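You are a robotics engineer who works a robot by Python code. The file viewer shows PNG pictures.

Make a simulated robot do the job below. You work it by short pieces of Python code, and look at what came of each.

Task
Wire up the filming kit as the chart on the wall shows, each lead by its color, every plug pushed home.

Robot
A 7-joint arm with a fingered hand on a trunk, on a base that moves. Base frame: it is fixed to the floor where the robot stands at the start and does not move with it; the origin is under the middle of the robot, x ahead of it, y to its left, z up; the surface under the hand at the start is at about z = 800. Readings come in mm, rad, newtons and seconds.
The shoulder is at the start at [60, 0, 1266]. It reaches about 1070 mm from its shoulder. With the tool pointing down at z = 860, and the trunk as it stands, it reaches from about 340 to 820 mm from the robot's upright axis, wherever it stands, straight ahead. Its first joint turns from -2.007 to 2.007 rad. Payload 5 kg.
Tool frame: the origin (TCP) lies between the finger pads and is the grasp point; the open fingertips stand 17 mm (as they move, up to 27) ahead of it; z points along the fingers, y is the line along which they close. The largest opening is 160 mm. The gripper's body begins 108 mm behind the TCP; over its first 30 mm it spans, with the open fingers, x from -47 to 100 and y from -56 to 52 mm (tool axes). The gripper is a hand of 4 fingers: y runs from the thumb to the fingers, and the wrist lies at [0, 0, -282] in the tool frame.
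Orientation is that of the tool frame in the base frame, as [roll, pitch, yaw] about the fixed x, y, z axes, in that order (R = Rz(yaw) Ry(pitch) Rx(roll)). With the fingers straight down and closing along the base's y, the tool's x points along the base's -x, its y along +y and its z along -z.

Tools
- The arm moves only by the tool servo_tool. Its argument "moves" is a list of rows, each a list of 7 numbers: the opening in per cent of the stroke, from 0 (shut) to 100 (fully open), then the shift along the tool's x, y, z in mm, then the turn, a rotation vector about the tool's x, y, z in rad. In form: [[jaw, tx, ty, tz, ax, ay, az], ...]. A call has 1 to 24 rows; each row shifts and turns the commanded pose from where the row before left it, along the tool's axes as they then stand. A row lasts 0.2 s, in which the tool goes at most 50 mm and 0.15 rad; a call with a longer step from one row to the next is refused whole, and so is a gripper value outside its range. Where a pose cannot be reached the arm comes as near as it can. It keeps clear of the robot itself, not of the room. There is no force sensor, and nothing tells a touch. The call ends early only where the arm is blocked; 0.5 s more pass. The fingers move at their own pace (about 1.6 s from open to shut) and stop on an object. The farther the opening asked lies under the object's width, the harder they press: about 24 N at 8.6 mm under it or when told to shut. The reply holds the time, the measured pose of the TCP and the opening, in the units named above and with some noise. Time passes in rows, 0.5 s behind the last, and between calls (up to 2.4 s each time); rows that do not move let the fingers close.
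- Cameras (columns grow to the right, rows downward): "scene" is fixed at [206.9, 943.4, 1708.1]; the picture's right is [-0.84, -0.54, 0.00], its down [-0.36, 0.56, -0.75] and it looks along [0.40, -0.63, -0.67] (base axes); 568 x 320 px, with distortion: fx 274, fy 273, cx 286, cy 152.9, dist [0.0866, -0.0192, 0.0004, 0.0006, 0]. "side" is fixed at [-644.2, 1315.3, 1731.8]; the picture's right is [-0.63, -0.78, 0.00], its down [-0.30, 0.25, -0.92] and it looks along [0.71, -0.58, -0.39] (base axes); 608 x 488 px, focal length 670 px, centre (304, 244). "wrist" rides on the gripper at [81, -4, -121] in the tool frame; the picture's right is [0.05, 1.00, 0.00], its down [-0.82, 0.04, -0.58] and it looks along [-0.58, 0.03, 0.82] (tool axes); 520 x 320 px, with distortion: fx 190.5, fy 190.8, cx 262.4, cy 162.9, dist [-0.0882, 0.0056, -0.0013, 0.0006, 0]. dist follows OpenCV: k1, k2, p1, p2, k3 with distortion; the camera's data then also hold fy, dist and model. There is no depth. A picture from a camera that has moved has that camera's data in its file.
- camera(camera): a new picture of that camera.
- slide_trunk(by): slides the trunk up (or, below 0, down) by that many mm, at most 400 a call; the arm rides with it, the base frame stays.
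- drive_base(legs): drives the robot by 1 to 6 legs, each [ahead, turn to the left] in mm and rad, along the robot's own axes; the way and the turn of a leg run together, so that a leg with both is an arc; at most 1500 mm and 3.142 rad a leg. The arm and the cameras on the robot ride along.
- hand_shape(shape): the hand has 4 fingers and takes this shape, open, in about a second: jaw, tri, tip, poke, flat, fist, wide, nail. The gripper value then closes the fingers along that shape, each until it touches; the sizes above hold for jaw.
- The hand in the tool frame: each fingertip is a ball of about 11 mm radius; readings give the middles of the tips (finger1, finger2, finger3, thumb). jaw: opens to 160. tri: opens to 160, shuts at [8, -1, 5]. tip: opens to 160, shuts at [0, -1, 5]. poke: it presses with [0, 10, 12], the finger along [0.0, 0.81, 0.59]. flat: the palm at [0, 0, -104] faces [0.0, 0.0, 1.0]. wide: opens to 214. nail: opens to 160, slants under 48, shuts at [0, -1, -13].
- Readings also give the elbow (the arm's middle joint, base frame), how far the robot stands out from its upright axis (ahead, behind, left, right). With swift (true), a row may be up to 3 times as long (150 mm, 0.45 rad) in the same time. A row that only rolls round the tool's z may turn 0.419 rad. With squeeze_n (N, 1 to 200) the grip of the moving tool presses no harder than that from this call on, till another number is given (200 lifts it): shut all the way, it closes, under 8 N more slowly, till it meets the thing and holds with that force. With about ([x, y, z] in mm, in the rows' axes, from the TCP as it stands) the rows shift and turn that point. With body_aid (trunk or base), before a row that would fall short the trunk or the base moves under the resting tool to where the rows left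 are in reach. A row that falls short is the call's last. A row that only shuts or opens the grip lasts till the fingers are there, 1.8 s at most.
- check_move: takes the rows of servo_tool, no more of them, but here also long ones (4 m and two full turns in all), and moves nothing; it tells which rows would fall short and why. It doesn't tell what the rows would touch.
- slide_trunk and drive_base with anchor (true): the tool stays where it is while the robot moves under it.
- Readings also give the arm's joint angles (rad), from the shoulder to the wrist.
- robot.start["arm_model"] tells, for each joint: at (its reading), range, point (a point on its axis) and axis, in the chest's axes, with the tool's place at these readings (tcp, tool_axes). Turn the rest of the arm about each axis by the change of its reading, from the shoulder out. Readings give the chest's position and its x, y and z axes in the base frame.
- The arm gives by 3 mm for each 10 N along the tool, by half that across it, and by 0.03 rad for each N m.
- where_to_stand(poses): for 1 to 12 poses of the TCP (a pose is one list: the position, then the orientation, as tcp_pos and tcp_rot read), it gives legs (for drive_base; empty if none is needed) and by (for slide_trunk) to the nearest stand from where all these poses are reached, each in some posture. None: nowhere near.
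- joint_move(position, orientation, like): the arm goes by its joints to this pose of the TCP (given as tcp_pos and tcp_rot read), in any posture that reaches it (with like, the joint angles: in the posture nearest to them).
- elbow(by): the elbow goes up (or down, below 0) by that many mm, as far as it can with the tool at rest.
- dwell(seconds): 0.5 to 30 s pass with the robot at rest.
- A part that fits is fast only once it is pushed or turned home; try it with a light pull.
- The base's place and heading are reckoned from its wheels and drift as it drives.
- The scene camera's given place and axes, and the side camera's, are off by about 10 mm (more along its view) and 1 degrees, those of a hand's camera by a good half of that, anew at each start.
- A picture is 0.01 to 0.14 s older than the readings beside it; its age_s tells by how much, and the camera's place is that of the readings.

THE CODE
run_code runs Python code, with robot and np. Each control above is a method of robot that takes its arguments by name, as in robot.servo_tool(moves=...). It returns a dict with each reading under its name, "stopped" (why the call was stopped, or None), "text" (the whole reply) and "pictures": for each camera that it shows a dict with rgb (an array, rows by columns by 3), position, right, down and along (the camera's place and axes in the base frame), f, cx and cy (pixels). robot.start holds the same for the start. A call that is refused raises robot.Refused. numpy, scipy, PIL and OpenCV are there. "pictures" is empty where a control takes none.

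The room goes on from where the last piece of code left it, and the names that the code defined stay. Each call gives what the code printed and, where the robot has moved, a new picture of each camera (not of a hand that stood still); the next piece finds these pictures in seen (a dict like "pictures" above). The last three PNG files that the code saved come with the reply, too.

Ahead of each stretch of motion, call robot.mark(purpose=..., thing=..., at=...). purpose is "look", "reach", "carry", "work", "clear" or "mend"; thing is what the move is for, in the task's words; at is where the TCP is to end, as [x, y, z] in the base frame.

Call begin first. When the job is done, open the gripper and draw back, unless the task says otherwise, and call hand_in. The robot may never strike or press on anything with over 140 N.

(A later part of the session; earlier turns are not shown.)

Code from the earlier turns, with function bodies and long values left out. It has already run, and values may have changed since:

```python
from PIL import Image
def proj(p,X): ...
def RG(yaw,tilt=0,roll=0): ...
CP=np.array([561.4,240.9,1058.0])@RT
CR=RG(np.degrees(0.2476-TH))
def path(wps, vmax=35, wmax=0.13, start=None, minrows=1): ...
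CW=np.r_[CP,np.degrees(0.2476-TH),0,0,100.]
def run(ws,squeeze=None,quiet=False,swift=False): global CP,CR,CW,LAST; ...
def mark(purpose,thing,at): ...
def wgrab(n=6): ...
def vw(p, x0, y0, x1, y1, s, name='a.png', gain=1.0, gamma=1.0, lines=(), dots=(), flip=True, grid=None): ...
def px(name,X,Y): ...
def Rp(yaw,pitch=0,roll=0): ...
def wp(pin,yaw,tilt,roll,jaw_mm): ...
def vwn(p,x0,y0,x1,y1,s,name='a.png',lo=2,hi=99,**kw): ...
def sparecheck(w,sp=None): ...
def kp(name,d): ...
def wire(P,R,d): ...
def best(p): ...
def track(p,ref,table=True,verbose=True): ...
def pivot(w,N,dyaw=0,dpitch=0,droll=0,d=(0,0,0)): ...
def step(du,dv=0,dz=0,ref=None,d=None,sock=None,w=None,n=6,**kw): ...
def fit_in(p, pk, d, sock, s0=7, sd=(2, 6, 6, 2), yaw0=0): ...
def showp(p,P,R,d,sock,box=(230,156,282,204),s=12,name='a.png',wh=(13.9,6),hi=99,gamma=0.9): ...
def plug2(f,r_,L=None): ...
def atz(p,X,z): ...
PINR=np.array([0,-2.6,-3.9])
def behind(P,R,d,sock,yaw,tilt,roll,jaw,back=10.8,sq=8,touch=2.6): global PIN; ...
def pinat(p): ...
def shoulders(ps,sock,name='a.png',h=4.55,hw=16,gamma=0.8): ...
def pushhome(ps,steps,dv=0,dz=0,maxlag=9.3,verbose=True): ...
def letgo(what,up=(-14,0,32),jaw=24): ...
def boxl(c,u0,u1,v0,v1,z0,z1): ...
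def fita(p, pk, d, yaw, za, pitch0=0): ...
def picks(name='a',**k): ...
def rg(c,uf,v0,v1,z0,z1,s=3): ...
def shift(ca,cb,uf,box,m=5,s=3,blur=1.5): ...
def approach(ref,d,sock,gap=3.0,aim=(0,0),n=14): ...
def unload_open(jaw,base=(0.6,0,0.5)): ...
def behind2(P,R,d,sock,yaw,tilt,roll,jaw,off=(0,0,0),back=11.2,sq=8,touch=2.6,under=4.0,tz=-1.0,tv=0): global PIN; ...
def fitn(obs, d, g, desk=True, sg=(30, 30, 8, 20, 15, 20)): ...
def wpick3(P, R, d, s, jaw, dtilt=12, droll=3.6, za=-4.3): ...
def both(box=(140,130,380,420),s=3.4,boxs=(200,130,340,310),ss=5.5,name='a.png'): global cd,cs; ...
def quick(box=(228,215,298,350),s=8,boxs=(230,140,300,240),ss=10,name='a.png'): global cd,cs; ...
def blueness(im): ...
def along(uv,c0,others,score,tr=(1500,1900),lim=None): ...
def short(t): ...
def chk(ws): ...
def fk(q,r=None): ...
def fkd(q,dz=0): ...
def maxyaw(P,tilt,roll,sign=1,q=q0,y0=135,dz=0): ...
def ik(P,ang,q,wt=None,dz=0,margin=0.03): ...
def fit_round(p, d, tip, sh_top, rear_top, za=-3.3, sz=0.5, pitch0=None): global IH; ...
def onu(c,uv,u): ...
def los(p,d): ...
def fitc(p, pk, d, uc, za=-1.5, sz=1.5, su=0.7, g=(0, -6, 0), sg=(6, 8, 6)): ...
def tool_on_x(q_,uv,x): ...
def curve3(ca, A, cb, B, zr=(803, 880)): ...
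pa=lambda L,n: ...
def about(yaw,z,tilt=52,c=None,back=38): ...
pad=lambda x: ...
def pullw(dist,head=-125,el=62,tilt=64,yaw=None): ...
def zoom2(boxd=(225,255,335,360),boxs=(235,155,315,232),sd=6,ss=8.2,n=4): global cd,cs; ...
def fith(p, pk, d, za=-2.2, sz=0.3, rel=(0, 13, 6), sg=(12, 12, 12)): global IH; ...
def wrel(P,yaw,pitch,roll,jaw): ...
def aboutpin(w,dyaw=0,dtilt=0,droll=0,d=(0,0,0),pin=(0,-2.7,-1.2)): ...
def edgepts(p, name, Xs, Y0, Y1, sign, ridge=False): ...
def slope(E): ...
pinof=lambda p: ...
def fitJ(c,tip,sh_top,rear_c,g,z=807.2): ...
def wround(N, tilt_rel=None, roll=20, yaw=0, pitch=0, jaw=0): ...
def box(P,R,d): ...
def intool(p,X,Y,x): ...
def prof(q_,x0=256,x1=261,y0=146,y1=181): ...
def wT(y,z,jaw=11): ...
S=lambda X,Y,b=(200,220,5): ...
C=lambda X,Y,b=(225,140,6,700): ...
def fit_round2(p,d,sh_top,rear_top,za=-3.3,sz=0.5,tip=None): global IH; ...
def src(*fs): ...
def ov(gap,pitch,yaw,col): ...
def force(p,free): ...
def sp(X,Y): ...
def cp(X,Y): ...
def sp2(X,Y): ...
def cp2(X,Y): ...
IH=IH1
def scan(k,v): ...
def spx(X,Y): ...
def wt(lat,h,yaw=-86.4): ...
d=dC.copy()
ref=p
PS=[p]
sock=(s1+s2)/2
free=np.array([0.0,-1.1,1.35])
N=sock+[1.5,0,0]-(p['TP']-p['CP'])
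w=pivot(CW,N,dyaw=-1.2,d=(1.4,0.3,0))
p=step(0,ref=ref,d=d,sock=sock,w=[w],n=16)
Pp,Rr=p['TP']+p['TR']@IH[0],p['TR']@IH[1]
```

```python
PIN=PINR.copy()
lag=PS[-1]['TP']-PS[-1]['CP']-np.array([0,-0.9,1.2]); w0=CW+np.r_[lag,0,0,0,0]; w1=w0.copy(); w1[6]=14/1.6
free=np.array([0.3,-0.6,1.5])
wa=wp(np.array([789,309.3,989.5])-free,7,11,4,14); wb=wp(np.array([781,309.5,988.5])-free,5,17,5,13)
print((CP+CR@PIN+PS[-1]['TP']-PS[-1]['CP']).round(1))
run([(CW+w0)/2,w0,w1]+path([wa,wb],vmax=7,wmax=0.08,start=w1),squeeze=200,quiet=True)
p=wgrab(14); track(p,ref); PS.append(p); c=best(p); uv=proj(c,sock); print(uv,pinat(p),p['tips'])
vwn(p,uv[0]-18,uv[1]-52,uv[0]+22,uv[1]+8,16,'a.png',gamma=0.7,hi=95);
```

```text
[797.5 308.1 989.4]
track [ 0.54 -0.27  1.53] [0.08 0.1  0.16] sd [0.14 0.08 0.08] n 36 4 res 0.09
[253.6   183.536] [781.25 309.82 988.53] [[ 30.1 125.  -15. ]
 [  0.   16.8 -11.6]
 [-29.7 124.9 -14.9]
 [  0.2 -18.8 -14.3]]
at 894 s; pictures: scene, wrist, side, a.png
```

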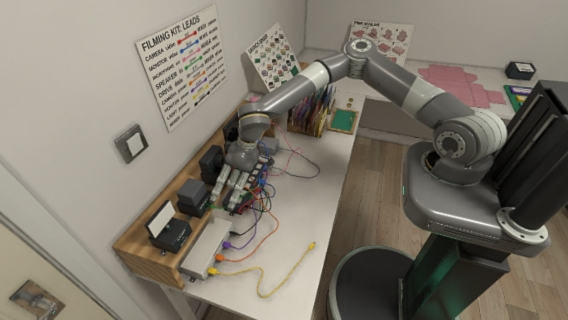

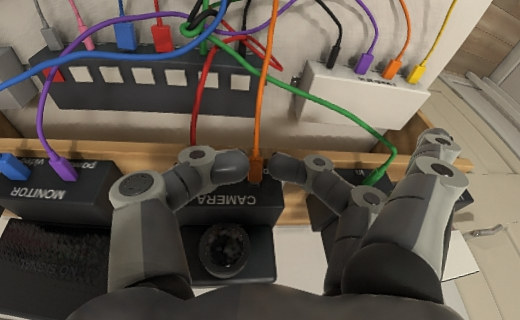

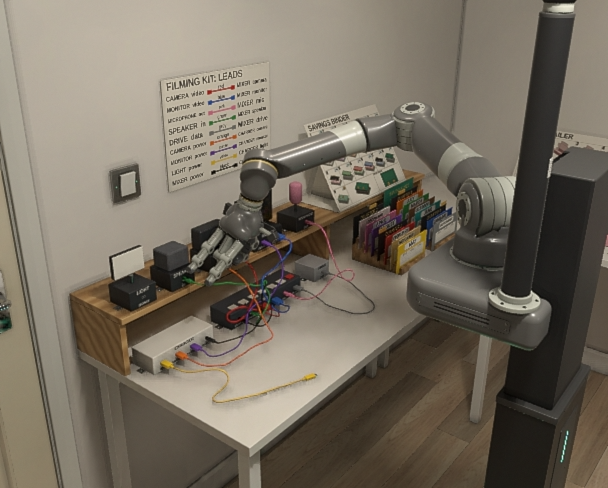

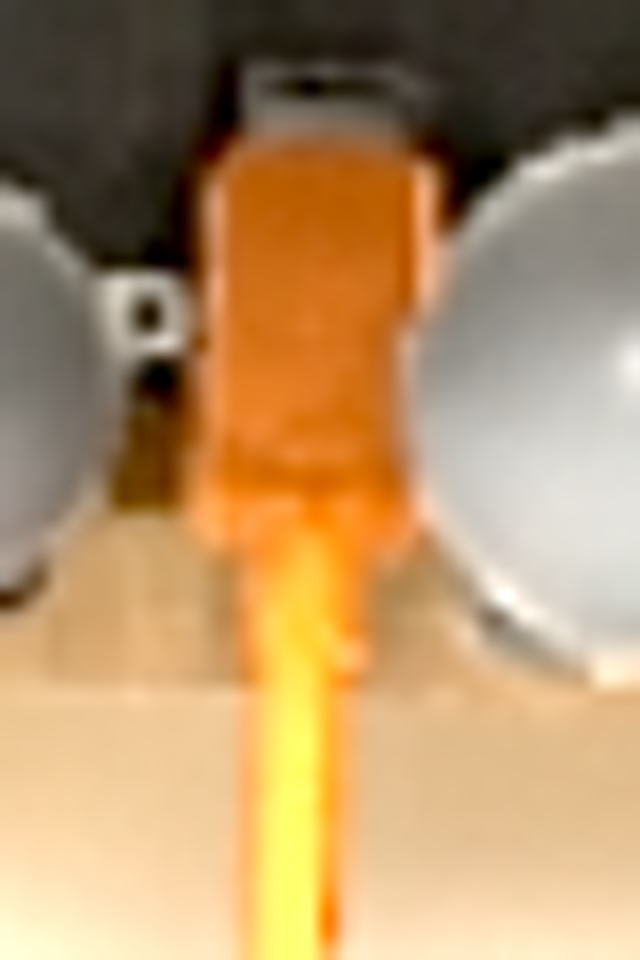

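```python
pki=picks('a',flt=(212,145),frt=(432,147),rlt=(192,470),rrt=(420,470),rlb=(200,550),rrb=(415,555))
Pi,Ri=fit_in(p,pki,d,sock,s0=5,sd=(2,8,15,3),yaw0=4)
showp(p,Pi,Ri,d,sock,box=(uv[0]-18,uv[1]-52,uv[0]+22,uv[1]+8),s=14,wh=(10.2,4),hi=95,gamma=0.7)
```

```text
gap 6.5 yaw 3.5 pitch 13.1 roll 0.9 [0.26 0.12 0.29] cost 9.3 rear [793.4 311.  978.5]
at 894 s; pictures: a.png
```

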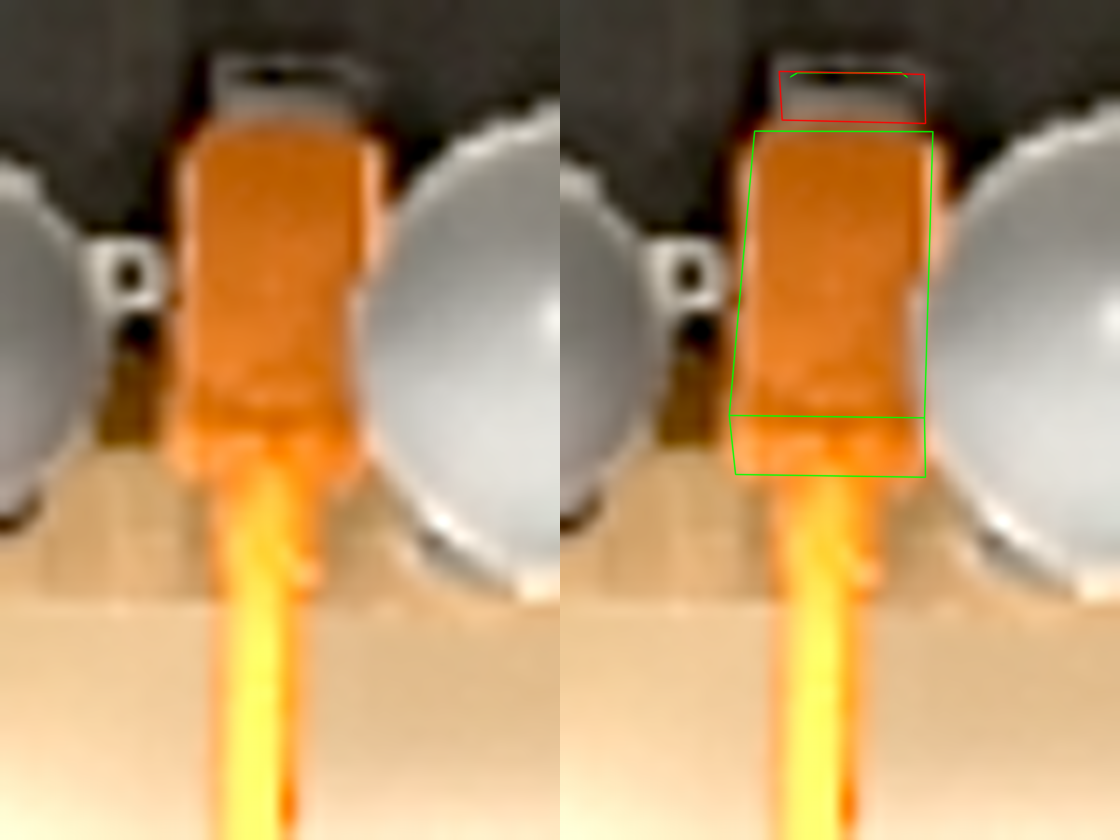

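```python
free=np.array([0.5,-0.3,1.6]); PIN=PINR.copy()
rear=Pi-Ri[:,0]*d[0]; n0=rear-Ri[:,0]*20.5-[0,0,2.3]; print(n0)
wb=wp(n0-free,3,25,2,11); wc=wb.copy(); wc[6]=0
wa=wp(n0+[1.5,0,10]-free,4,22,3.5,12)
run(path([wa,wb],vmax=7,wmax=0.08)+[wc],squeeze=8,quiet=True)
p=wgrab(8); track(p,ref); PS.append(p); c=best(p); uv=proj(c,sock); print(pinat(p),p['tips'],force(p,free))
vwn(p,uv[0]-20,uv[1]-62,uv[0]+26,uv[1]+8,13,'a.png',gamma=0.7,hi=95);
```

```text
[773.486 309.779 971.585]
track [ 0.68 -0.36  1.29] [-0.2   0.02  0.33] sd [0.15 0.09 0.08] n 29 0 res 0.11
[773.68 309.72 971.28] [[ 30.1 125.  -15. ]
 [ -0.3   7.8  -8.8]
 [-29.7 124.9 -14.9]
 [ -0.3 -11.5 -12. ]] [ 1. -0. -1.]
at 896 s; pictures: scene, wrist, side, a.png
```

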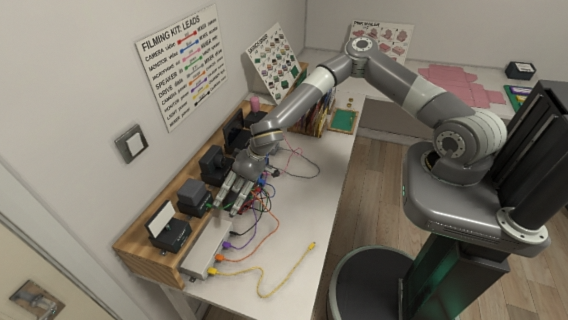

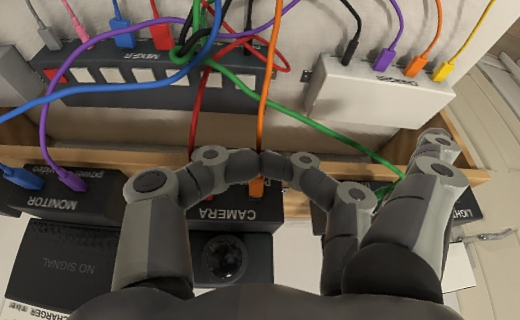

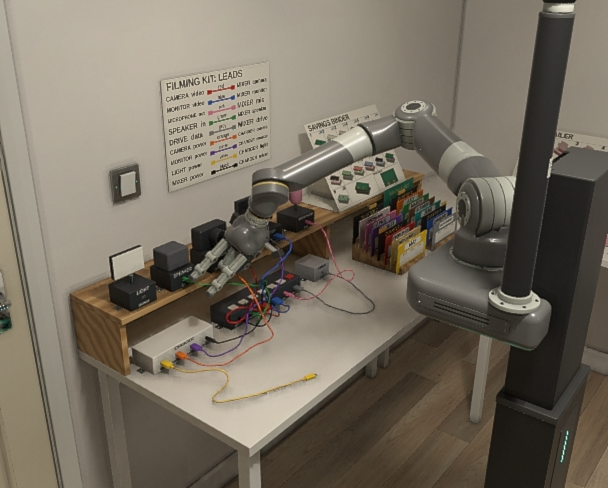

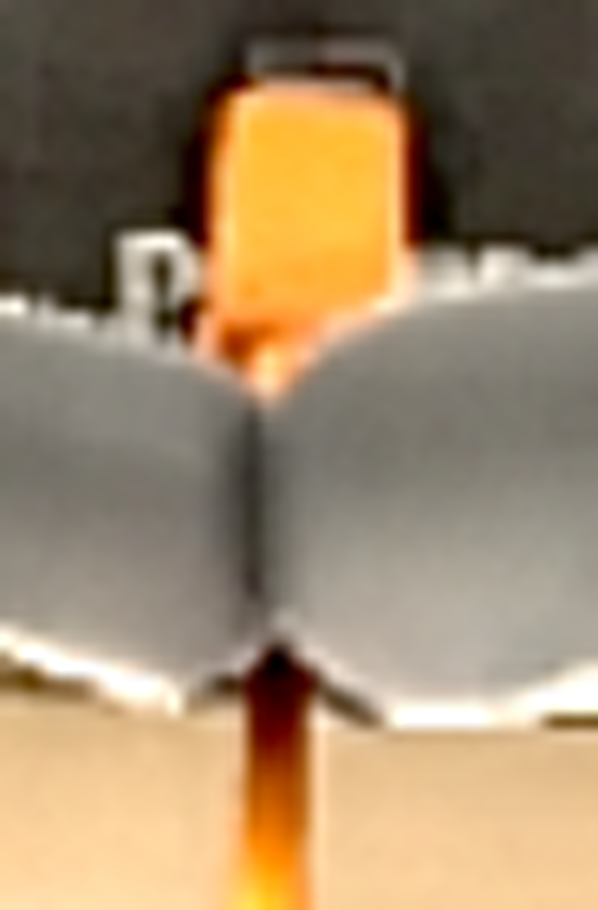

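```python
now=pinat(p); tgt=np.array([774.3,sock[1],sock[2]-2.3]); a0=CW[3:6].copy(); a1=np.array([5,21,-3.])
ws=[wp(now+(tgt-now)*np.array([a,b,b])-free,*(a0+(a1-a0)*b),0) for a,b in ((0.4,0.2),(0.5,0.5),(0.7,0.8),(1,1))]
run(ws,quiet=True)
p=wgrab(12); track(p,ref); PS.append(p); c=best(p); uv=proj(c,sock); print(pinat(p),force(p,free),p['tips'])
vwn(p,uv[0]-20,uv[1]-56,uv[0]+26,uv[1]+10,13,'a.png',gamma=0.7,hi=95,lines=[(proj(c,l),(0,255,0)) for l in wire(sock-[5.5,0,0],np.eye(3),d)]); ps=[PS[-2],p]; shoulders(ps,sock,name='b.png',h=3,hw=12)
```

```text
track [-0.77  0.6   3.69] [0.95 0.01 0.22] sd [0.09 0.09 0.08] n 35 0 res 0.13
[773.04 313.4  985.25] [-6.  6.  6.] [[ 29.7  97.3   3.7]
 [ -0.2   7.  -10.1]
 [-30.8 109.9  -4.1]
 [  0.  -10.5 -12.3]]
at 897 s; pictures: scene, wrist, side, a.png, b.png
```

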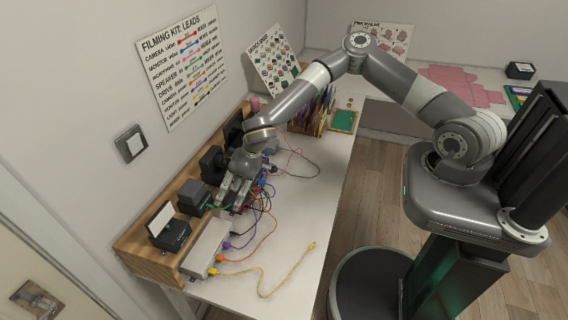

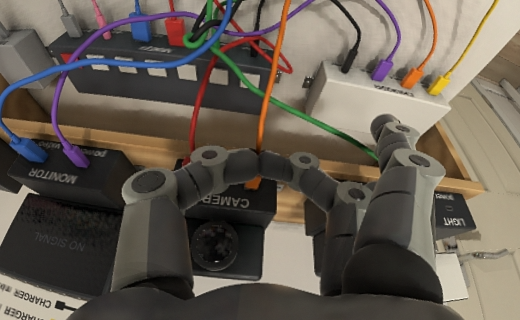

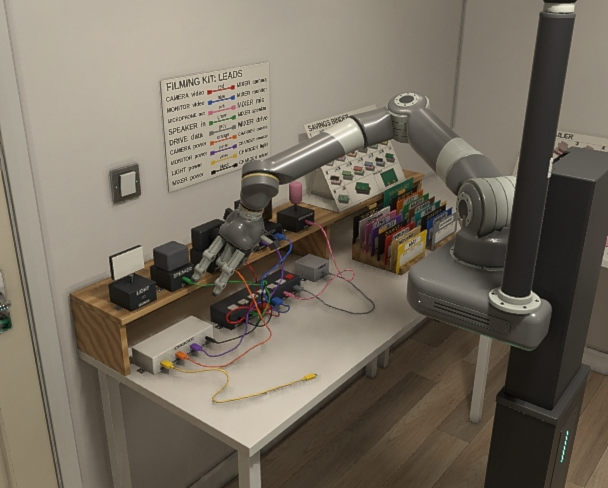

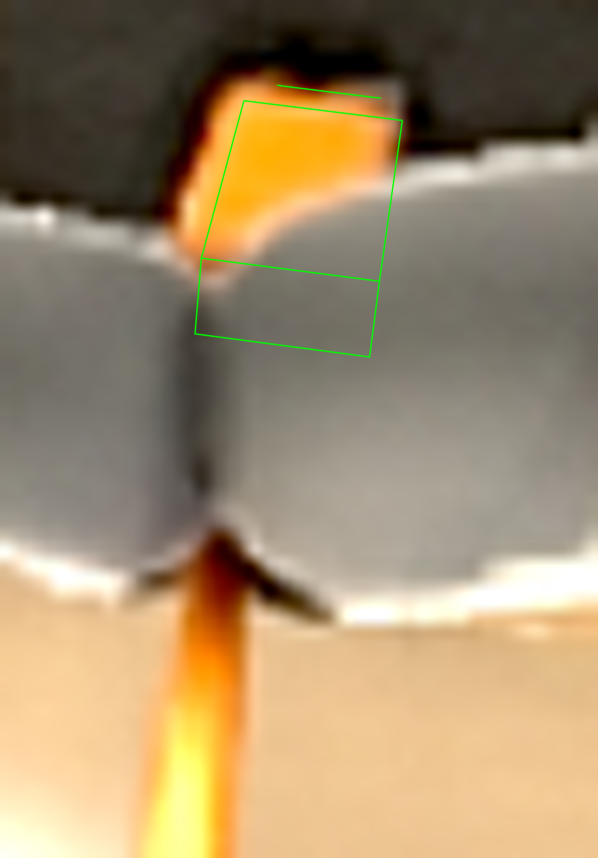

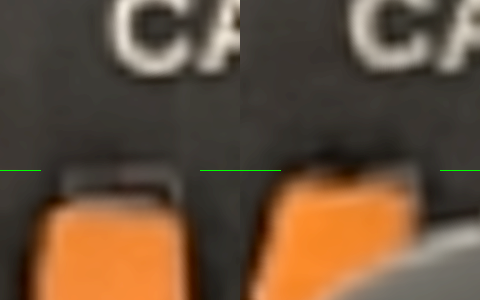

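```python
w1=aboutpin(CW,droll=1.0,d=(1.0,-0.3,-0.6),pin=PINR); w2=aboutpin(CW,droll=1.5,d=(2.5,-0.3,-1.0),pin=PINR)
run([w1,w2,w2],quiet=True)
p=wgrab(12); track(p,ref); PS.append(p); ps.append(p); c=best(p); uv=proj(c,sock); print(pinat(p),force(p,free),p['tips'])
vwn(p,uv[0]-20,uv[1]-56,uv[0]+26,uv[1]+10,13,'a.png',gamma=0.7,hi=95,lines=[(proj(c,l),(0,255,0)) for l in wire(sock-[4.5,0,0],np.eye(3),d)]); shoulders(ps,sock,name='b.png',h=3,hw=12)
```

```text
track [-2.1   1.07  3.8 ] [0.65 0.17 0.67] sd [0.09 0.08 0.08] n 38 0 res 0.14
[774.25 313.57 984.38] [-14.   9.   5.] [[ 30.   94.8   4.5]
 [ -0.2   7.  -10.1]
 [-29.8 107.6  -1.9]
 [  0.  -10.5 -12.3]]
at 898 s; pictures: scene, wrist, side, a.png, b.png
```

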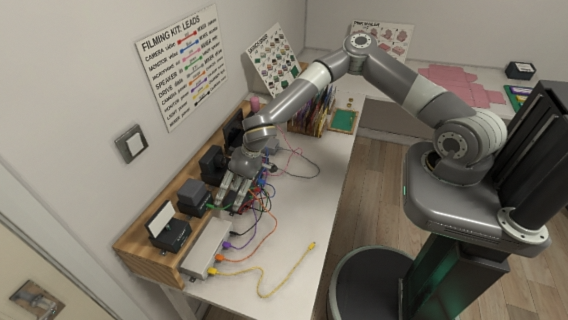

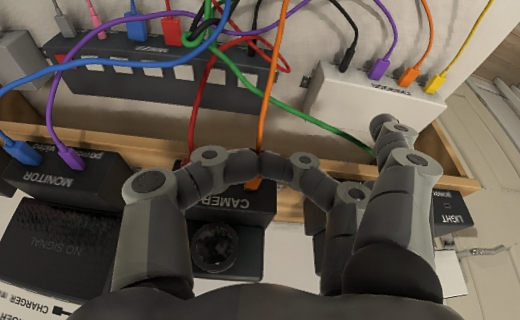

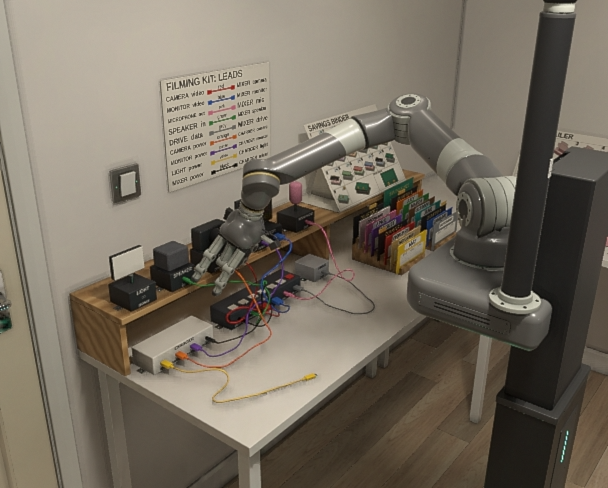

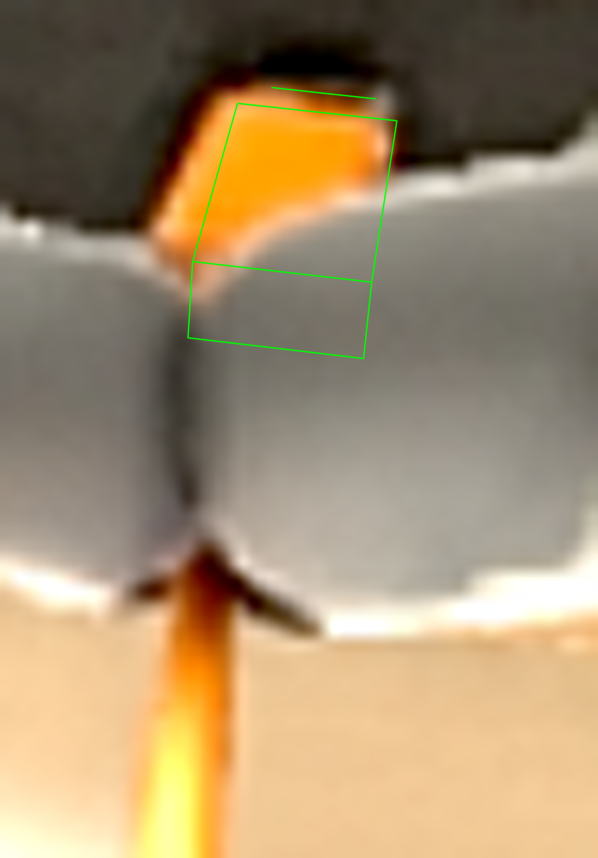

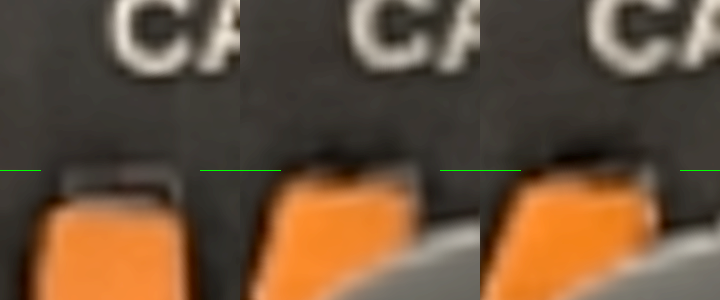

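```python
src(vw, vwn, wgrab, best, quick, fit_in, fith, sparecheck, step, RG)
p=wgrab(8); track(p,ref); print(pinat(p), p['tips'], CW)
Image.fromarray(best(p)['rgb']).resize((1560,960),Image.BICUBIC).save('a.png')
```

```text
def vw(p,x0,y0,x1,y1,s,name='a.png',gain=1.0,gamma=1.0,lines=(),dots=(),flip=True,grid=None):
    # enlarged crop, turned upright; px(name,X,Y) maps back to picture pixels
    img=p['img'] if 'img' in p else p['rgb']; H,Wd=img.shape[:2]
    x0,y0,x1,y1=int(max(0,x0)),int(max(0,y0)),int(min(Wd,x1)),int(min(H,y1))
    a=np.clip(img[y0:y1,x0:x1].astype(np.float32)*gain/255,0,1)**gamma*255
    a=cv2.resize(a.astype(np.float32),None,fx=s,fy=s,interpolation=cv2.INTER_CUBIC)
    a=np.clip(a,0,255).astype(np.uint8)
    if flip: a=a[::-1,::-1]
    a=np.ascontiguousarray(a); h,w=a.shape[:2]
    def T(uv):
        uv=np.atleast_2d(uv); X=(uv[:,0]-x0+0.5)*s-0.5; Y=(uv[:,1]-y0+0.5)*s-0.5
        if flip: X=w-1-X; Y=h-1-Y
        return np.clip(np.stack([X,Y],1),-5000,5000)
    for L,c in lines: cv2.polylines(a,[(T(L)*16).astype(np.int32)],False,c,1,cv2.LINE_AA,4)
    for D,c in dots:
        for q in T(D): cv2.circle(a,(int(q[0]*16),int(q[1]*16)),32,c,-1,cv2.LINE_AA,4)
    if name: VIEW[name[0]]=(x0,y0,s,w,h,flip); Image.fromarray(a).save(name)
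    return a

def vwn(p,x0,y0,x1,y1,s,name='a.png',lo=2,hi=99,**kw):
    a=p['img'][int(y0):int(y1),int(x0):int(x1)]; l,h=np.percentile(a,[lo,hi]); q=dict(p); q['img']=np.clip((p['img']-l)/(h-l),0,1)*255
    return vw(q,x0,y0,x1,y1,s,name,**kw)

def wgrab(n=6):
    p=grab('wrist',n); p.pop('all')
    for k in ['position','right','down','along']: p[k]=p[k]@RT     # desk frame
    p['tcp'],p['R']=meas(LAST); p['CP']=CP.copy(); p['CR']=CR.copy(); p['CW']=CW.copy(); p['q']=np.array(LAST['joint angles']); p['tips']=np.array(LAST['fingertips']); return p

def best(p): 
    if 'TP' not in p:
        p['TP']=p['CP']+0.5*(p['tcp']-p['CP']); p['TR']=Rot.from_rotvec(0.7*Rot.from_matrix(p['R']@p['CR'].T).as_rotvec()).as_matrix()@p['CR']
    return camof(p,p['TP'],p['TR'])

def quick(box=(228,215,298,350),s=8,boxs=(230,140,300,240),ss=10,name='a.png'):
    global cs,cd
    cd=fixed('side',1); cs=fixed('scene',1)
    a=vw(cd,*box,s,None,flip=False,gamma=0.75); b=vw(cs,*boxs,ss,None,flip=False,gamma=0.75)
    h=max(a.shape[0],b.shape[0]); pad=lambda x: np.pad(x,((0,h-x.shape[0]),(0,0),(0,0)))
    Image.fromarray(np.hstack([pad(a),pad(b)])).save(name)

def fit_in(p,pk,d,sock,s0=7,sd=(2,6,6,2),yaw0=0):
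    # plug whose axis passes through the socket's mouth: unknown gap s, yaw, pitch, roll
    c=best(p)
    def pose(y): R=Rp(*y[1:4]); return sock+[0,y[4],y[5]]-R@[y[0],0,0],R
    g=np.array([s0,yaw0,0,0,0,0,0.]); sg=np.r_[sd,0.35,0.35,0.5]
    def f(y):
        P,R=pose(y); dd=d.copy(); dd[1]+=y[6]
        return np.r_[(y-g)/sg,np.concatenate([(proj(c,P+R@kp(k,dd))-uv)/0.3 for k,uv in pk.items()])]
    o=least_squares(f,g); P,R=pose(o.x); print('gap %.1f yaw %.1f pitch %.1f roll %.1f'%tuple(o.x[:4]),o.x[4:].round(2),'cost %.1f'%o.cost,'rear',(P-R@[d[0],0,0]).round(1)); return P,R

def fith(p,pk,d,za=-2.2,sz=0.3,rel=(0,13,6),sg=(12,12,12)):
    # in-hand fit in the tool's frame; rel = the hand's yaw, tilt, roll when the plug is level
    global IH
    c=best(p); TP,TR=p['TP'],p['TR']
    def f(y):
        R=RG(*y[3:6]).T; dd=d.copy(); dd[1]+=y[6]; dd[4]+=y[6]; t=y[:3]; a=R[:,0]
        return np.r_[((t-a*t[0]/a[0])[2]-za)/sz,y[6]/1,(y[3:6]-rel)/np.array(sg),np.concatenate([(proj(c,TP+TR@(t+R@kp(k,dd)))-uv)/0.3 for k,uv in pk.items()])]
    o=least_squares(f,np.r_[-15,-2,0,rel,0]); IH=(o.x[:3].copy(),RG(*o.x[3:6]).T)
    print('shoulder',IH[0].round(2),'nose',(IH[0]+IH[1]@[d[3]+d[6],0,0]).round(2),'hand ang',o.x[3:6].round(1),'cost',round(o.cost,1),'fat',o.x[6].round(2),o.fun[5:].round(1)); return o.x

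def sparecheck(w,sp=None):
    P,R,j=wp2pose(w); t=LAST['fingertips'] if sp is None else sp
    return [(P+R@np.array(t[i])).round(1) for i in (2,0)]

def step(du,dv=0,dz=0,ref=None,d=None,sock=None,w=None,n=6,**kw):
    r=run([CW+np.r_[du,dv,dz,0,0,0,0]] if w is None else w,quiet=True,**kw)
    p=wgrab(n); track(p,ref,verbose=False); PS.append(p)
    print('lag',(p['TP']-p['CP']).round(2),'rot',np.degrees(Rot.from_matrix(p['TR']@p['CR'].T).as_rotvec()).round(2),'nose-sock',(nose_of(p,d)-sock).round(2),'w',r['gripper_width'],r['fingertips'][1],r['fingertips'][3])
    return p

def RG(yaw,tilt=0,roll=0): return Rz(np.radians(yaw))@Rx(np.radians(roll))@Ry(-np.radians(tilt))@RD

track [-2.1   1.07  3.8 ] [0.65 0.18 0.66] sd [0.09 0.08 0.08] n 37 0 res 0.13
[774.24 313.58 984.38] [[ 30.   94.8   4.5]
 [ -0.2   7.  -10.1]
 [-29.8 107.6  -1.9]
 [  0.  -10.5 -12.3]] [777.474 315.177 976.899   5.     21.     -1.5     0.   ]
at 898 s; pictures: a.png
```

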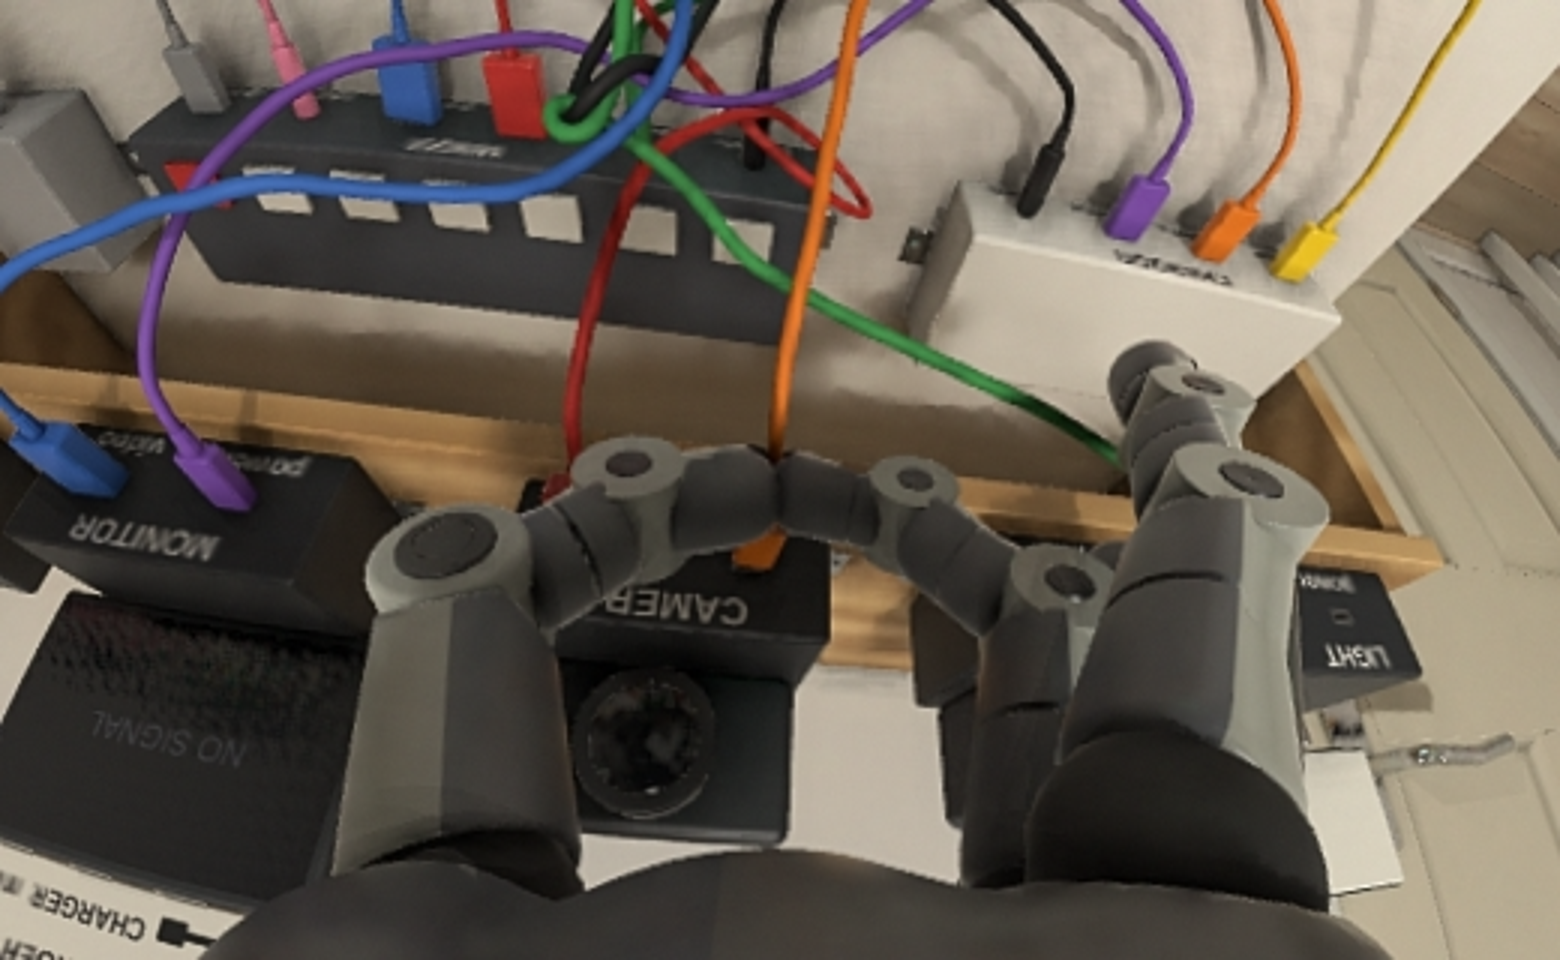

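```python
vwn(p,215,135,305,215,12,'a.png')
quick(name='b.png')
print(sparecheck(CW)); 
print(proj(best(p),np.array([sock, sock-[28,0,0], sock-[49,0,0]])))
for dy,dr in ((0,0),(3,0),(0,4),(3,3),(5,5)):
    w=aboutpin(CW,dy,0,dr,(0,-2.5,0),pin=PINR); print(dy,dr,sparecheck(w), sparecheck(w,[[30,94,4],0,[-30,94,4]]))
```

```text
[array([795.1, 425. , 986.5]), array([743. , 406.9, 959.5])]
[[248.924 187.131]
 [251.895 173.364]
 [254.736 160.232]]
0 0 [array([795.1, 422.5, 986.5]), array([743. , 404.4, 959.5])] [array([798.6, 409. , 981.5]), array([742.8, 403.6, 960. ])]
3 0 [array([789.2, 423.4, 986.5]), array([738.1, 402.5, 959.5])] [array([793.4, 410.1, 981.5]), array([738. , 401.7, 960. ])]
0 4 [array([795.2, 421.8, 994.2]), array([742.8, 405.6, 966.3])] [array([798.6, 408.7, 988.2]), array([742.7, 404.8, 966.7])]
3 3 [array([789.3, 422.9, 992.3]), array([737.9, 403.5, 964.6])] [array([793.4, 409.9, 986.5]), array([737.9, 402.7, 965. ])]
5 5 [array([785.4, 422.8, 996.1]), array([734.6, 402.6, 968. ])] [array([790. , 410.2, 989.9]), array([734.6, 401.7, 968.4])]
at 898 s; pictures: a.png, b.png
```

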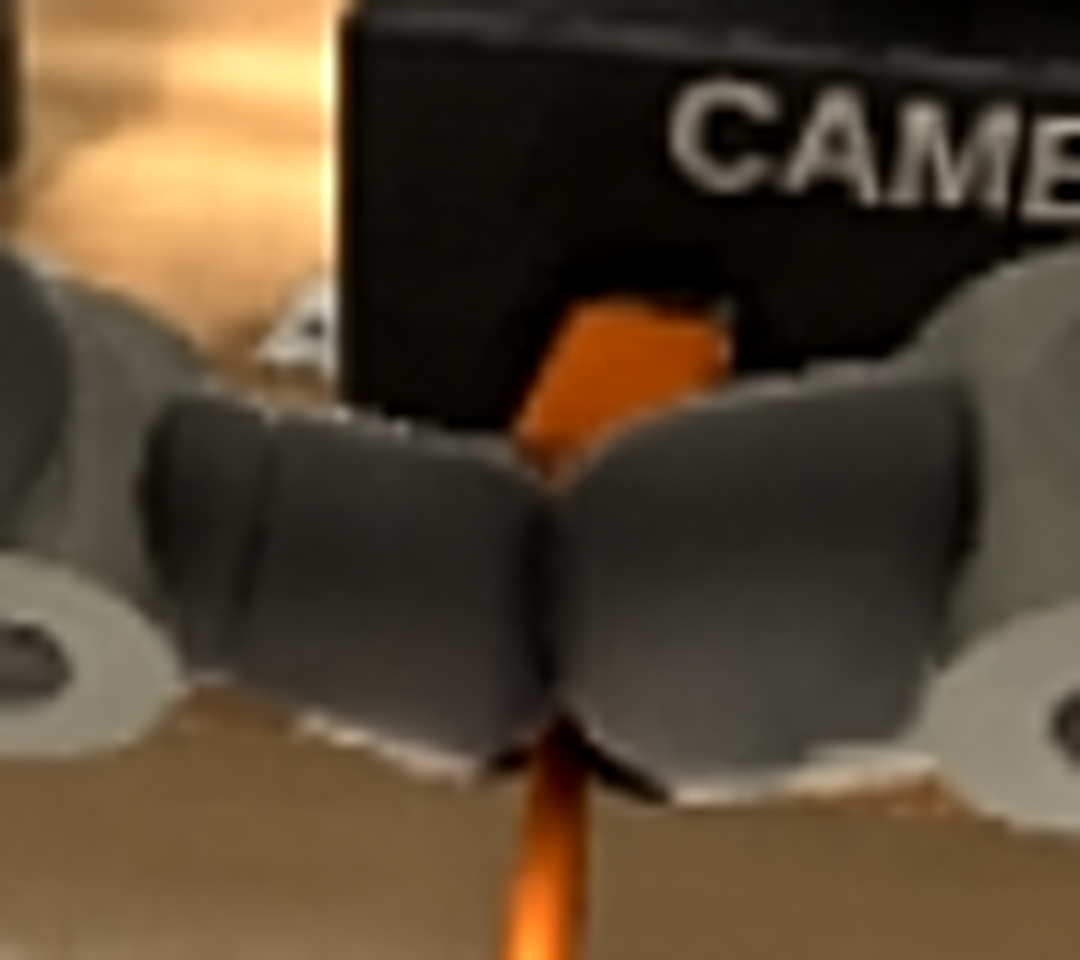

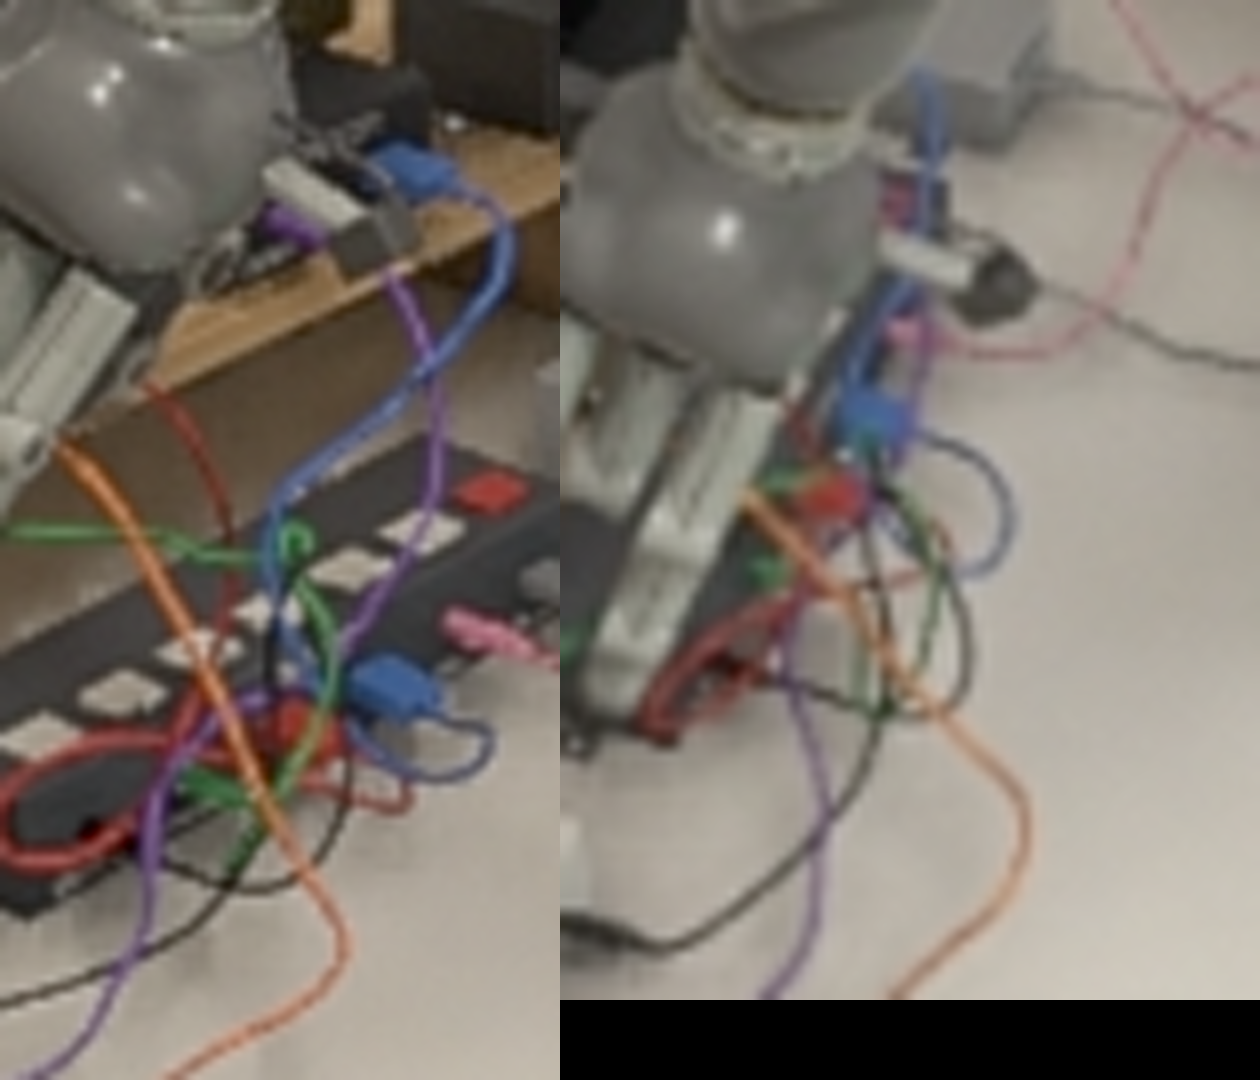

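```python
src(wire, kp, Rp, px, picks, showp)
c=best(p)
def ov(p,yaw,pitch,gap,name,box=(228,165,278,205),s=22):
    c=best(p); R=Rp(yaw,pitch,0); P=sock-R@[gap,0,0]
    L=[(proj(c,np.array([P+R@kp(k,d) for k in ('rlt','flt','frt','rrt','rlt')])),(0,255,0))]
    return vwn(p,*box,s,name,lines=L)
ov(p,0,0,4.5,'a.png'); ov(p,-8,0,4.5,'b.png')
print(len(ps), [pinat(q) for q in ps])
shoulders(ps[-5:]+[p],sock,'c.png',h=3)
```

```text
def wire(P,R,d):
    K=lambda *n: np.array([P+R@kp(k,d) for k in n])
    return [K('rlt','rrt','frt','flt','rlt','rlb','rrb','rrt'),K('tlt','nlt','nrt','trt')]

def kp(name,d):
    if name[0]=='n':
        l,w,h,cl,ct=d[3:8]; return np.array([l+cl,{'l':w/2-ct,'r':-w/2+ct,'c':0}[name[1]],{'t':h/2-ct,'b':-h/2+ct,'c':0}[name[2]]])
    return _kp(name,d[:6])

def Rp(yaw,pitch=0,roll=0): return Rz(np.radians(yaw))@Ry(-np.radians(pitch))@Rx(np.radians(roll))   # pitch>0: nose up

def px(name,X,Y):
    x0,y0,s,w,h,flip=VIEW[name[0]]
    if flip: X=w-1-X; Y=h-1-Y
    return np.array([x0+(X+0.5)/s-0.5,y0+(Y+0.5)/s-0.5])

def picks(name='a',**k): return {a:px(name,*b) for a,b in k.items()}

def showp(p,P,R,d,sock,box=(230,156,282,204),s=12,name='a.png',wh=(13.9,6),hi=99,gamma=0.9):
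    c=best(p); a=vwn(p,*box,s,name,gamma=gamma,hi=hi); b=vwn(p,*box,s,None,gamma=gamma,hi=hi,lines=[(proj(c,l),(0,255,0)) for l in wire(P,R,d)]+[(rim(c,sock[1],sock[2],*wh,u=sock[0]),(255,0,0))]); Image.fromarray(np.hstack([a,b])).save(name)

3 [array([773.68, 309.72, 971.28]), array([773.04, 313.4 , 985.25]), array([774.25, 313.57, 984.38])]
at 898 s; pictures: a.png, b.png, c.png
```

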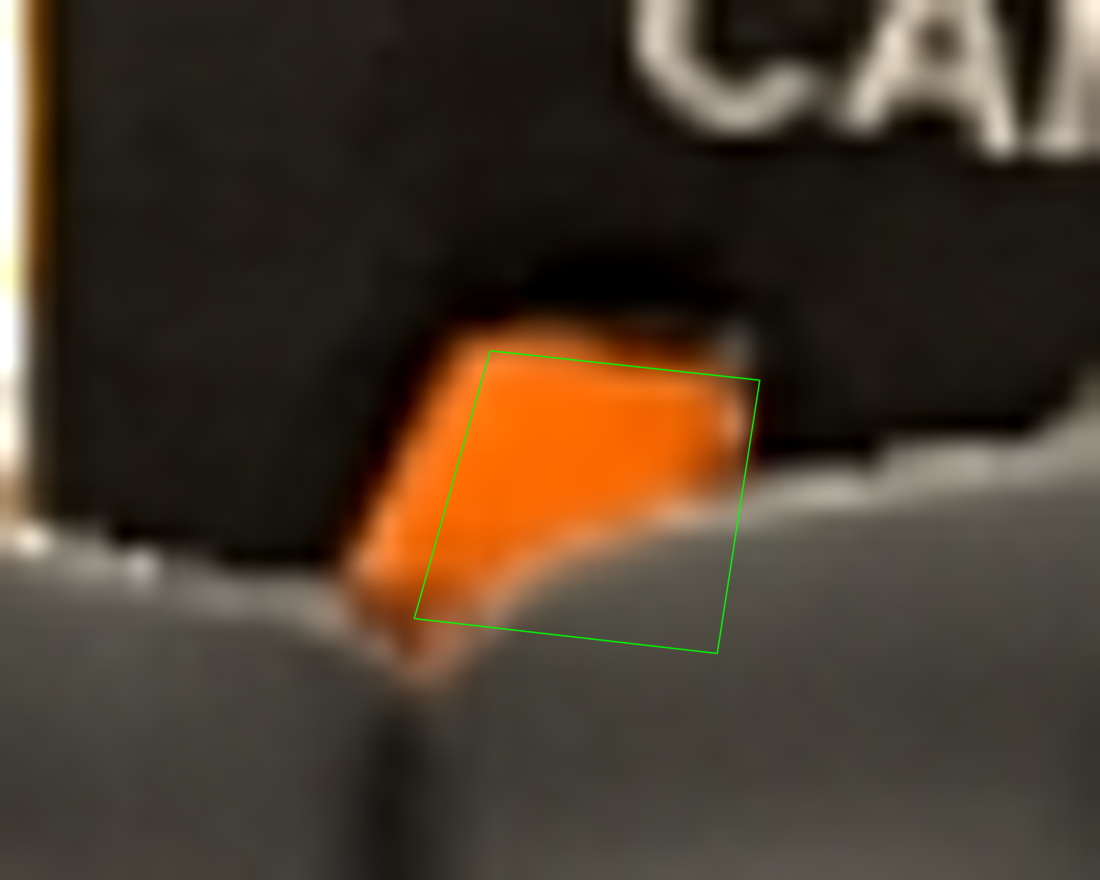

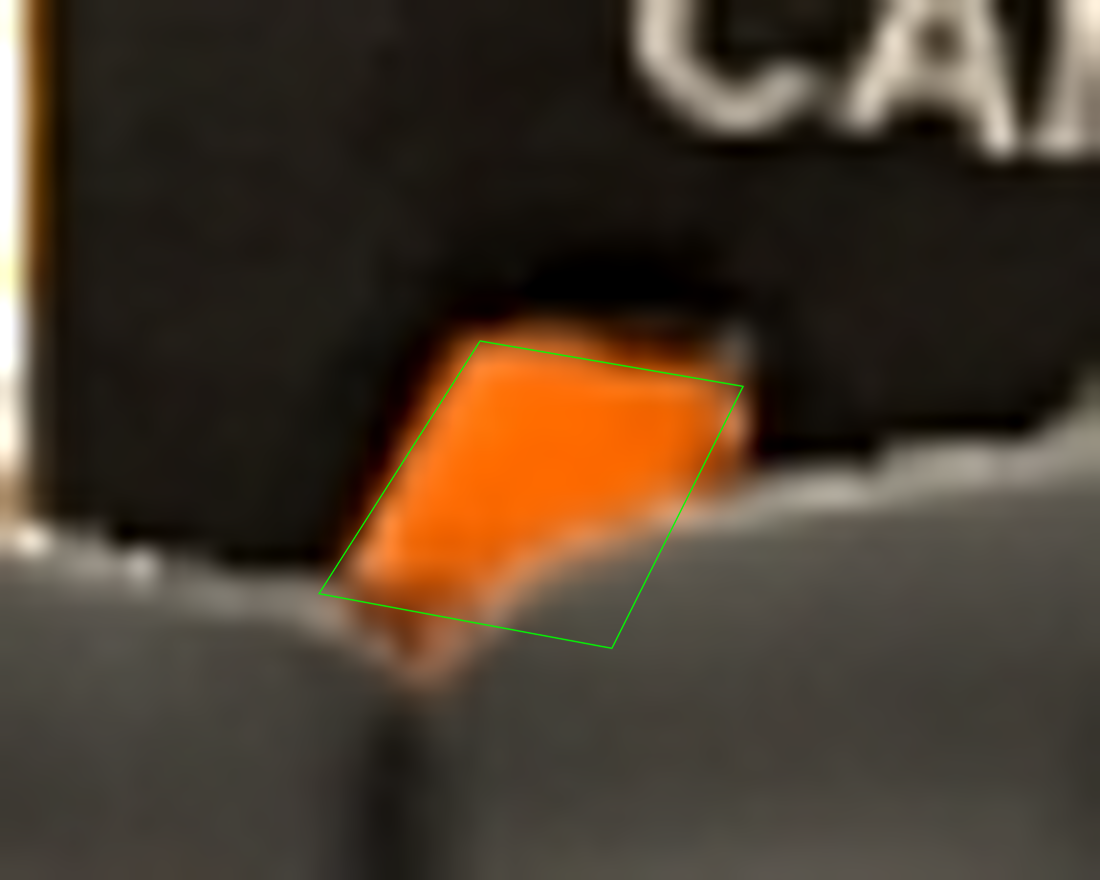

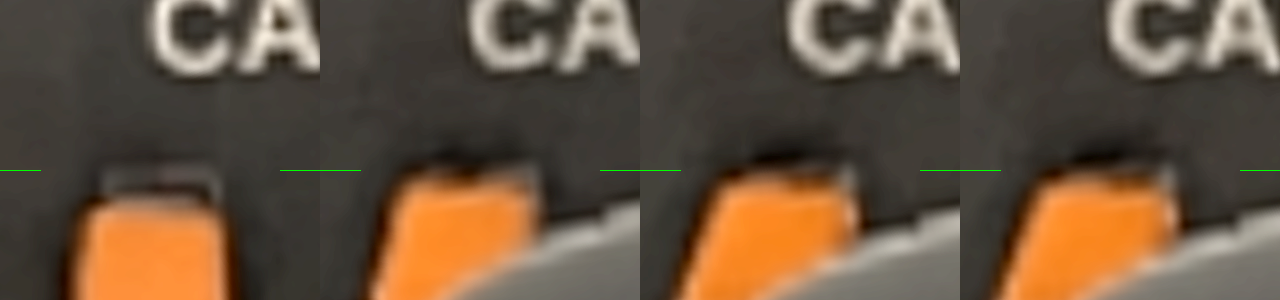

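```python
w1=aboutpin(CW,2.5,0,3,(-2.0,-1.5,0.8),pin=PINR)
mark('work','orange plug',w1)
run(path([w1],minrows=3)+[w1]*3,squeeze=4,quiet=True)
p=wgrab(8); track(p,ref); PS.append(p); ps.append(p); print(pinat(p),p['tips'],force(p,free))
ov(p,0,0,4.5,'a.png'); vw(p,130,90,460,260,4,'b.png')
```

```text
track [-1.15 -0.87  1.38] [-0.04  0.2   0.21] sd [0.19 0.09 0.11] n 34 0 res 0.12
[773.17 310.19 982.8 ] [[ 30.  103.7  -0.5]
 [ -0.2   7.  -10.1]
 [-30.  104.    0.5]
 [  0.  -10.5 -12.3]] [-11.  -4.  -3.]
at 900 s; pictures: scene, wrist, side, a.png, b.png
```

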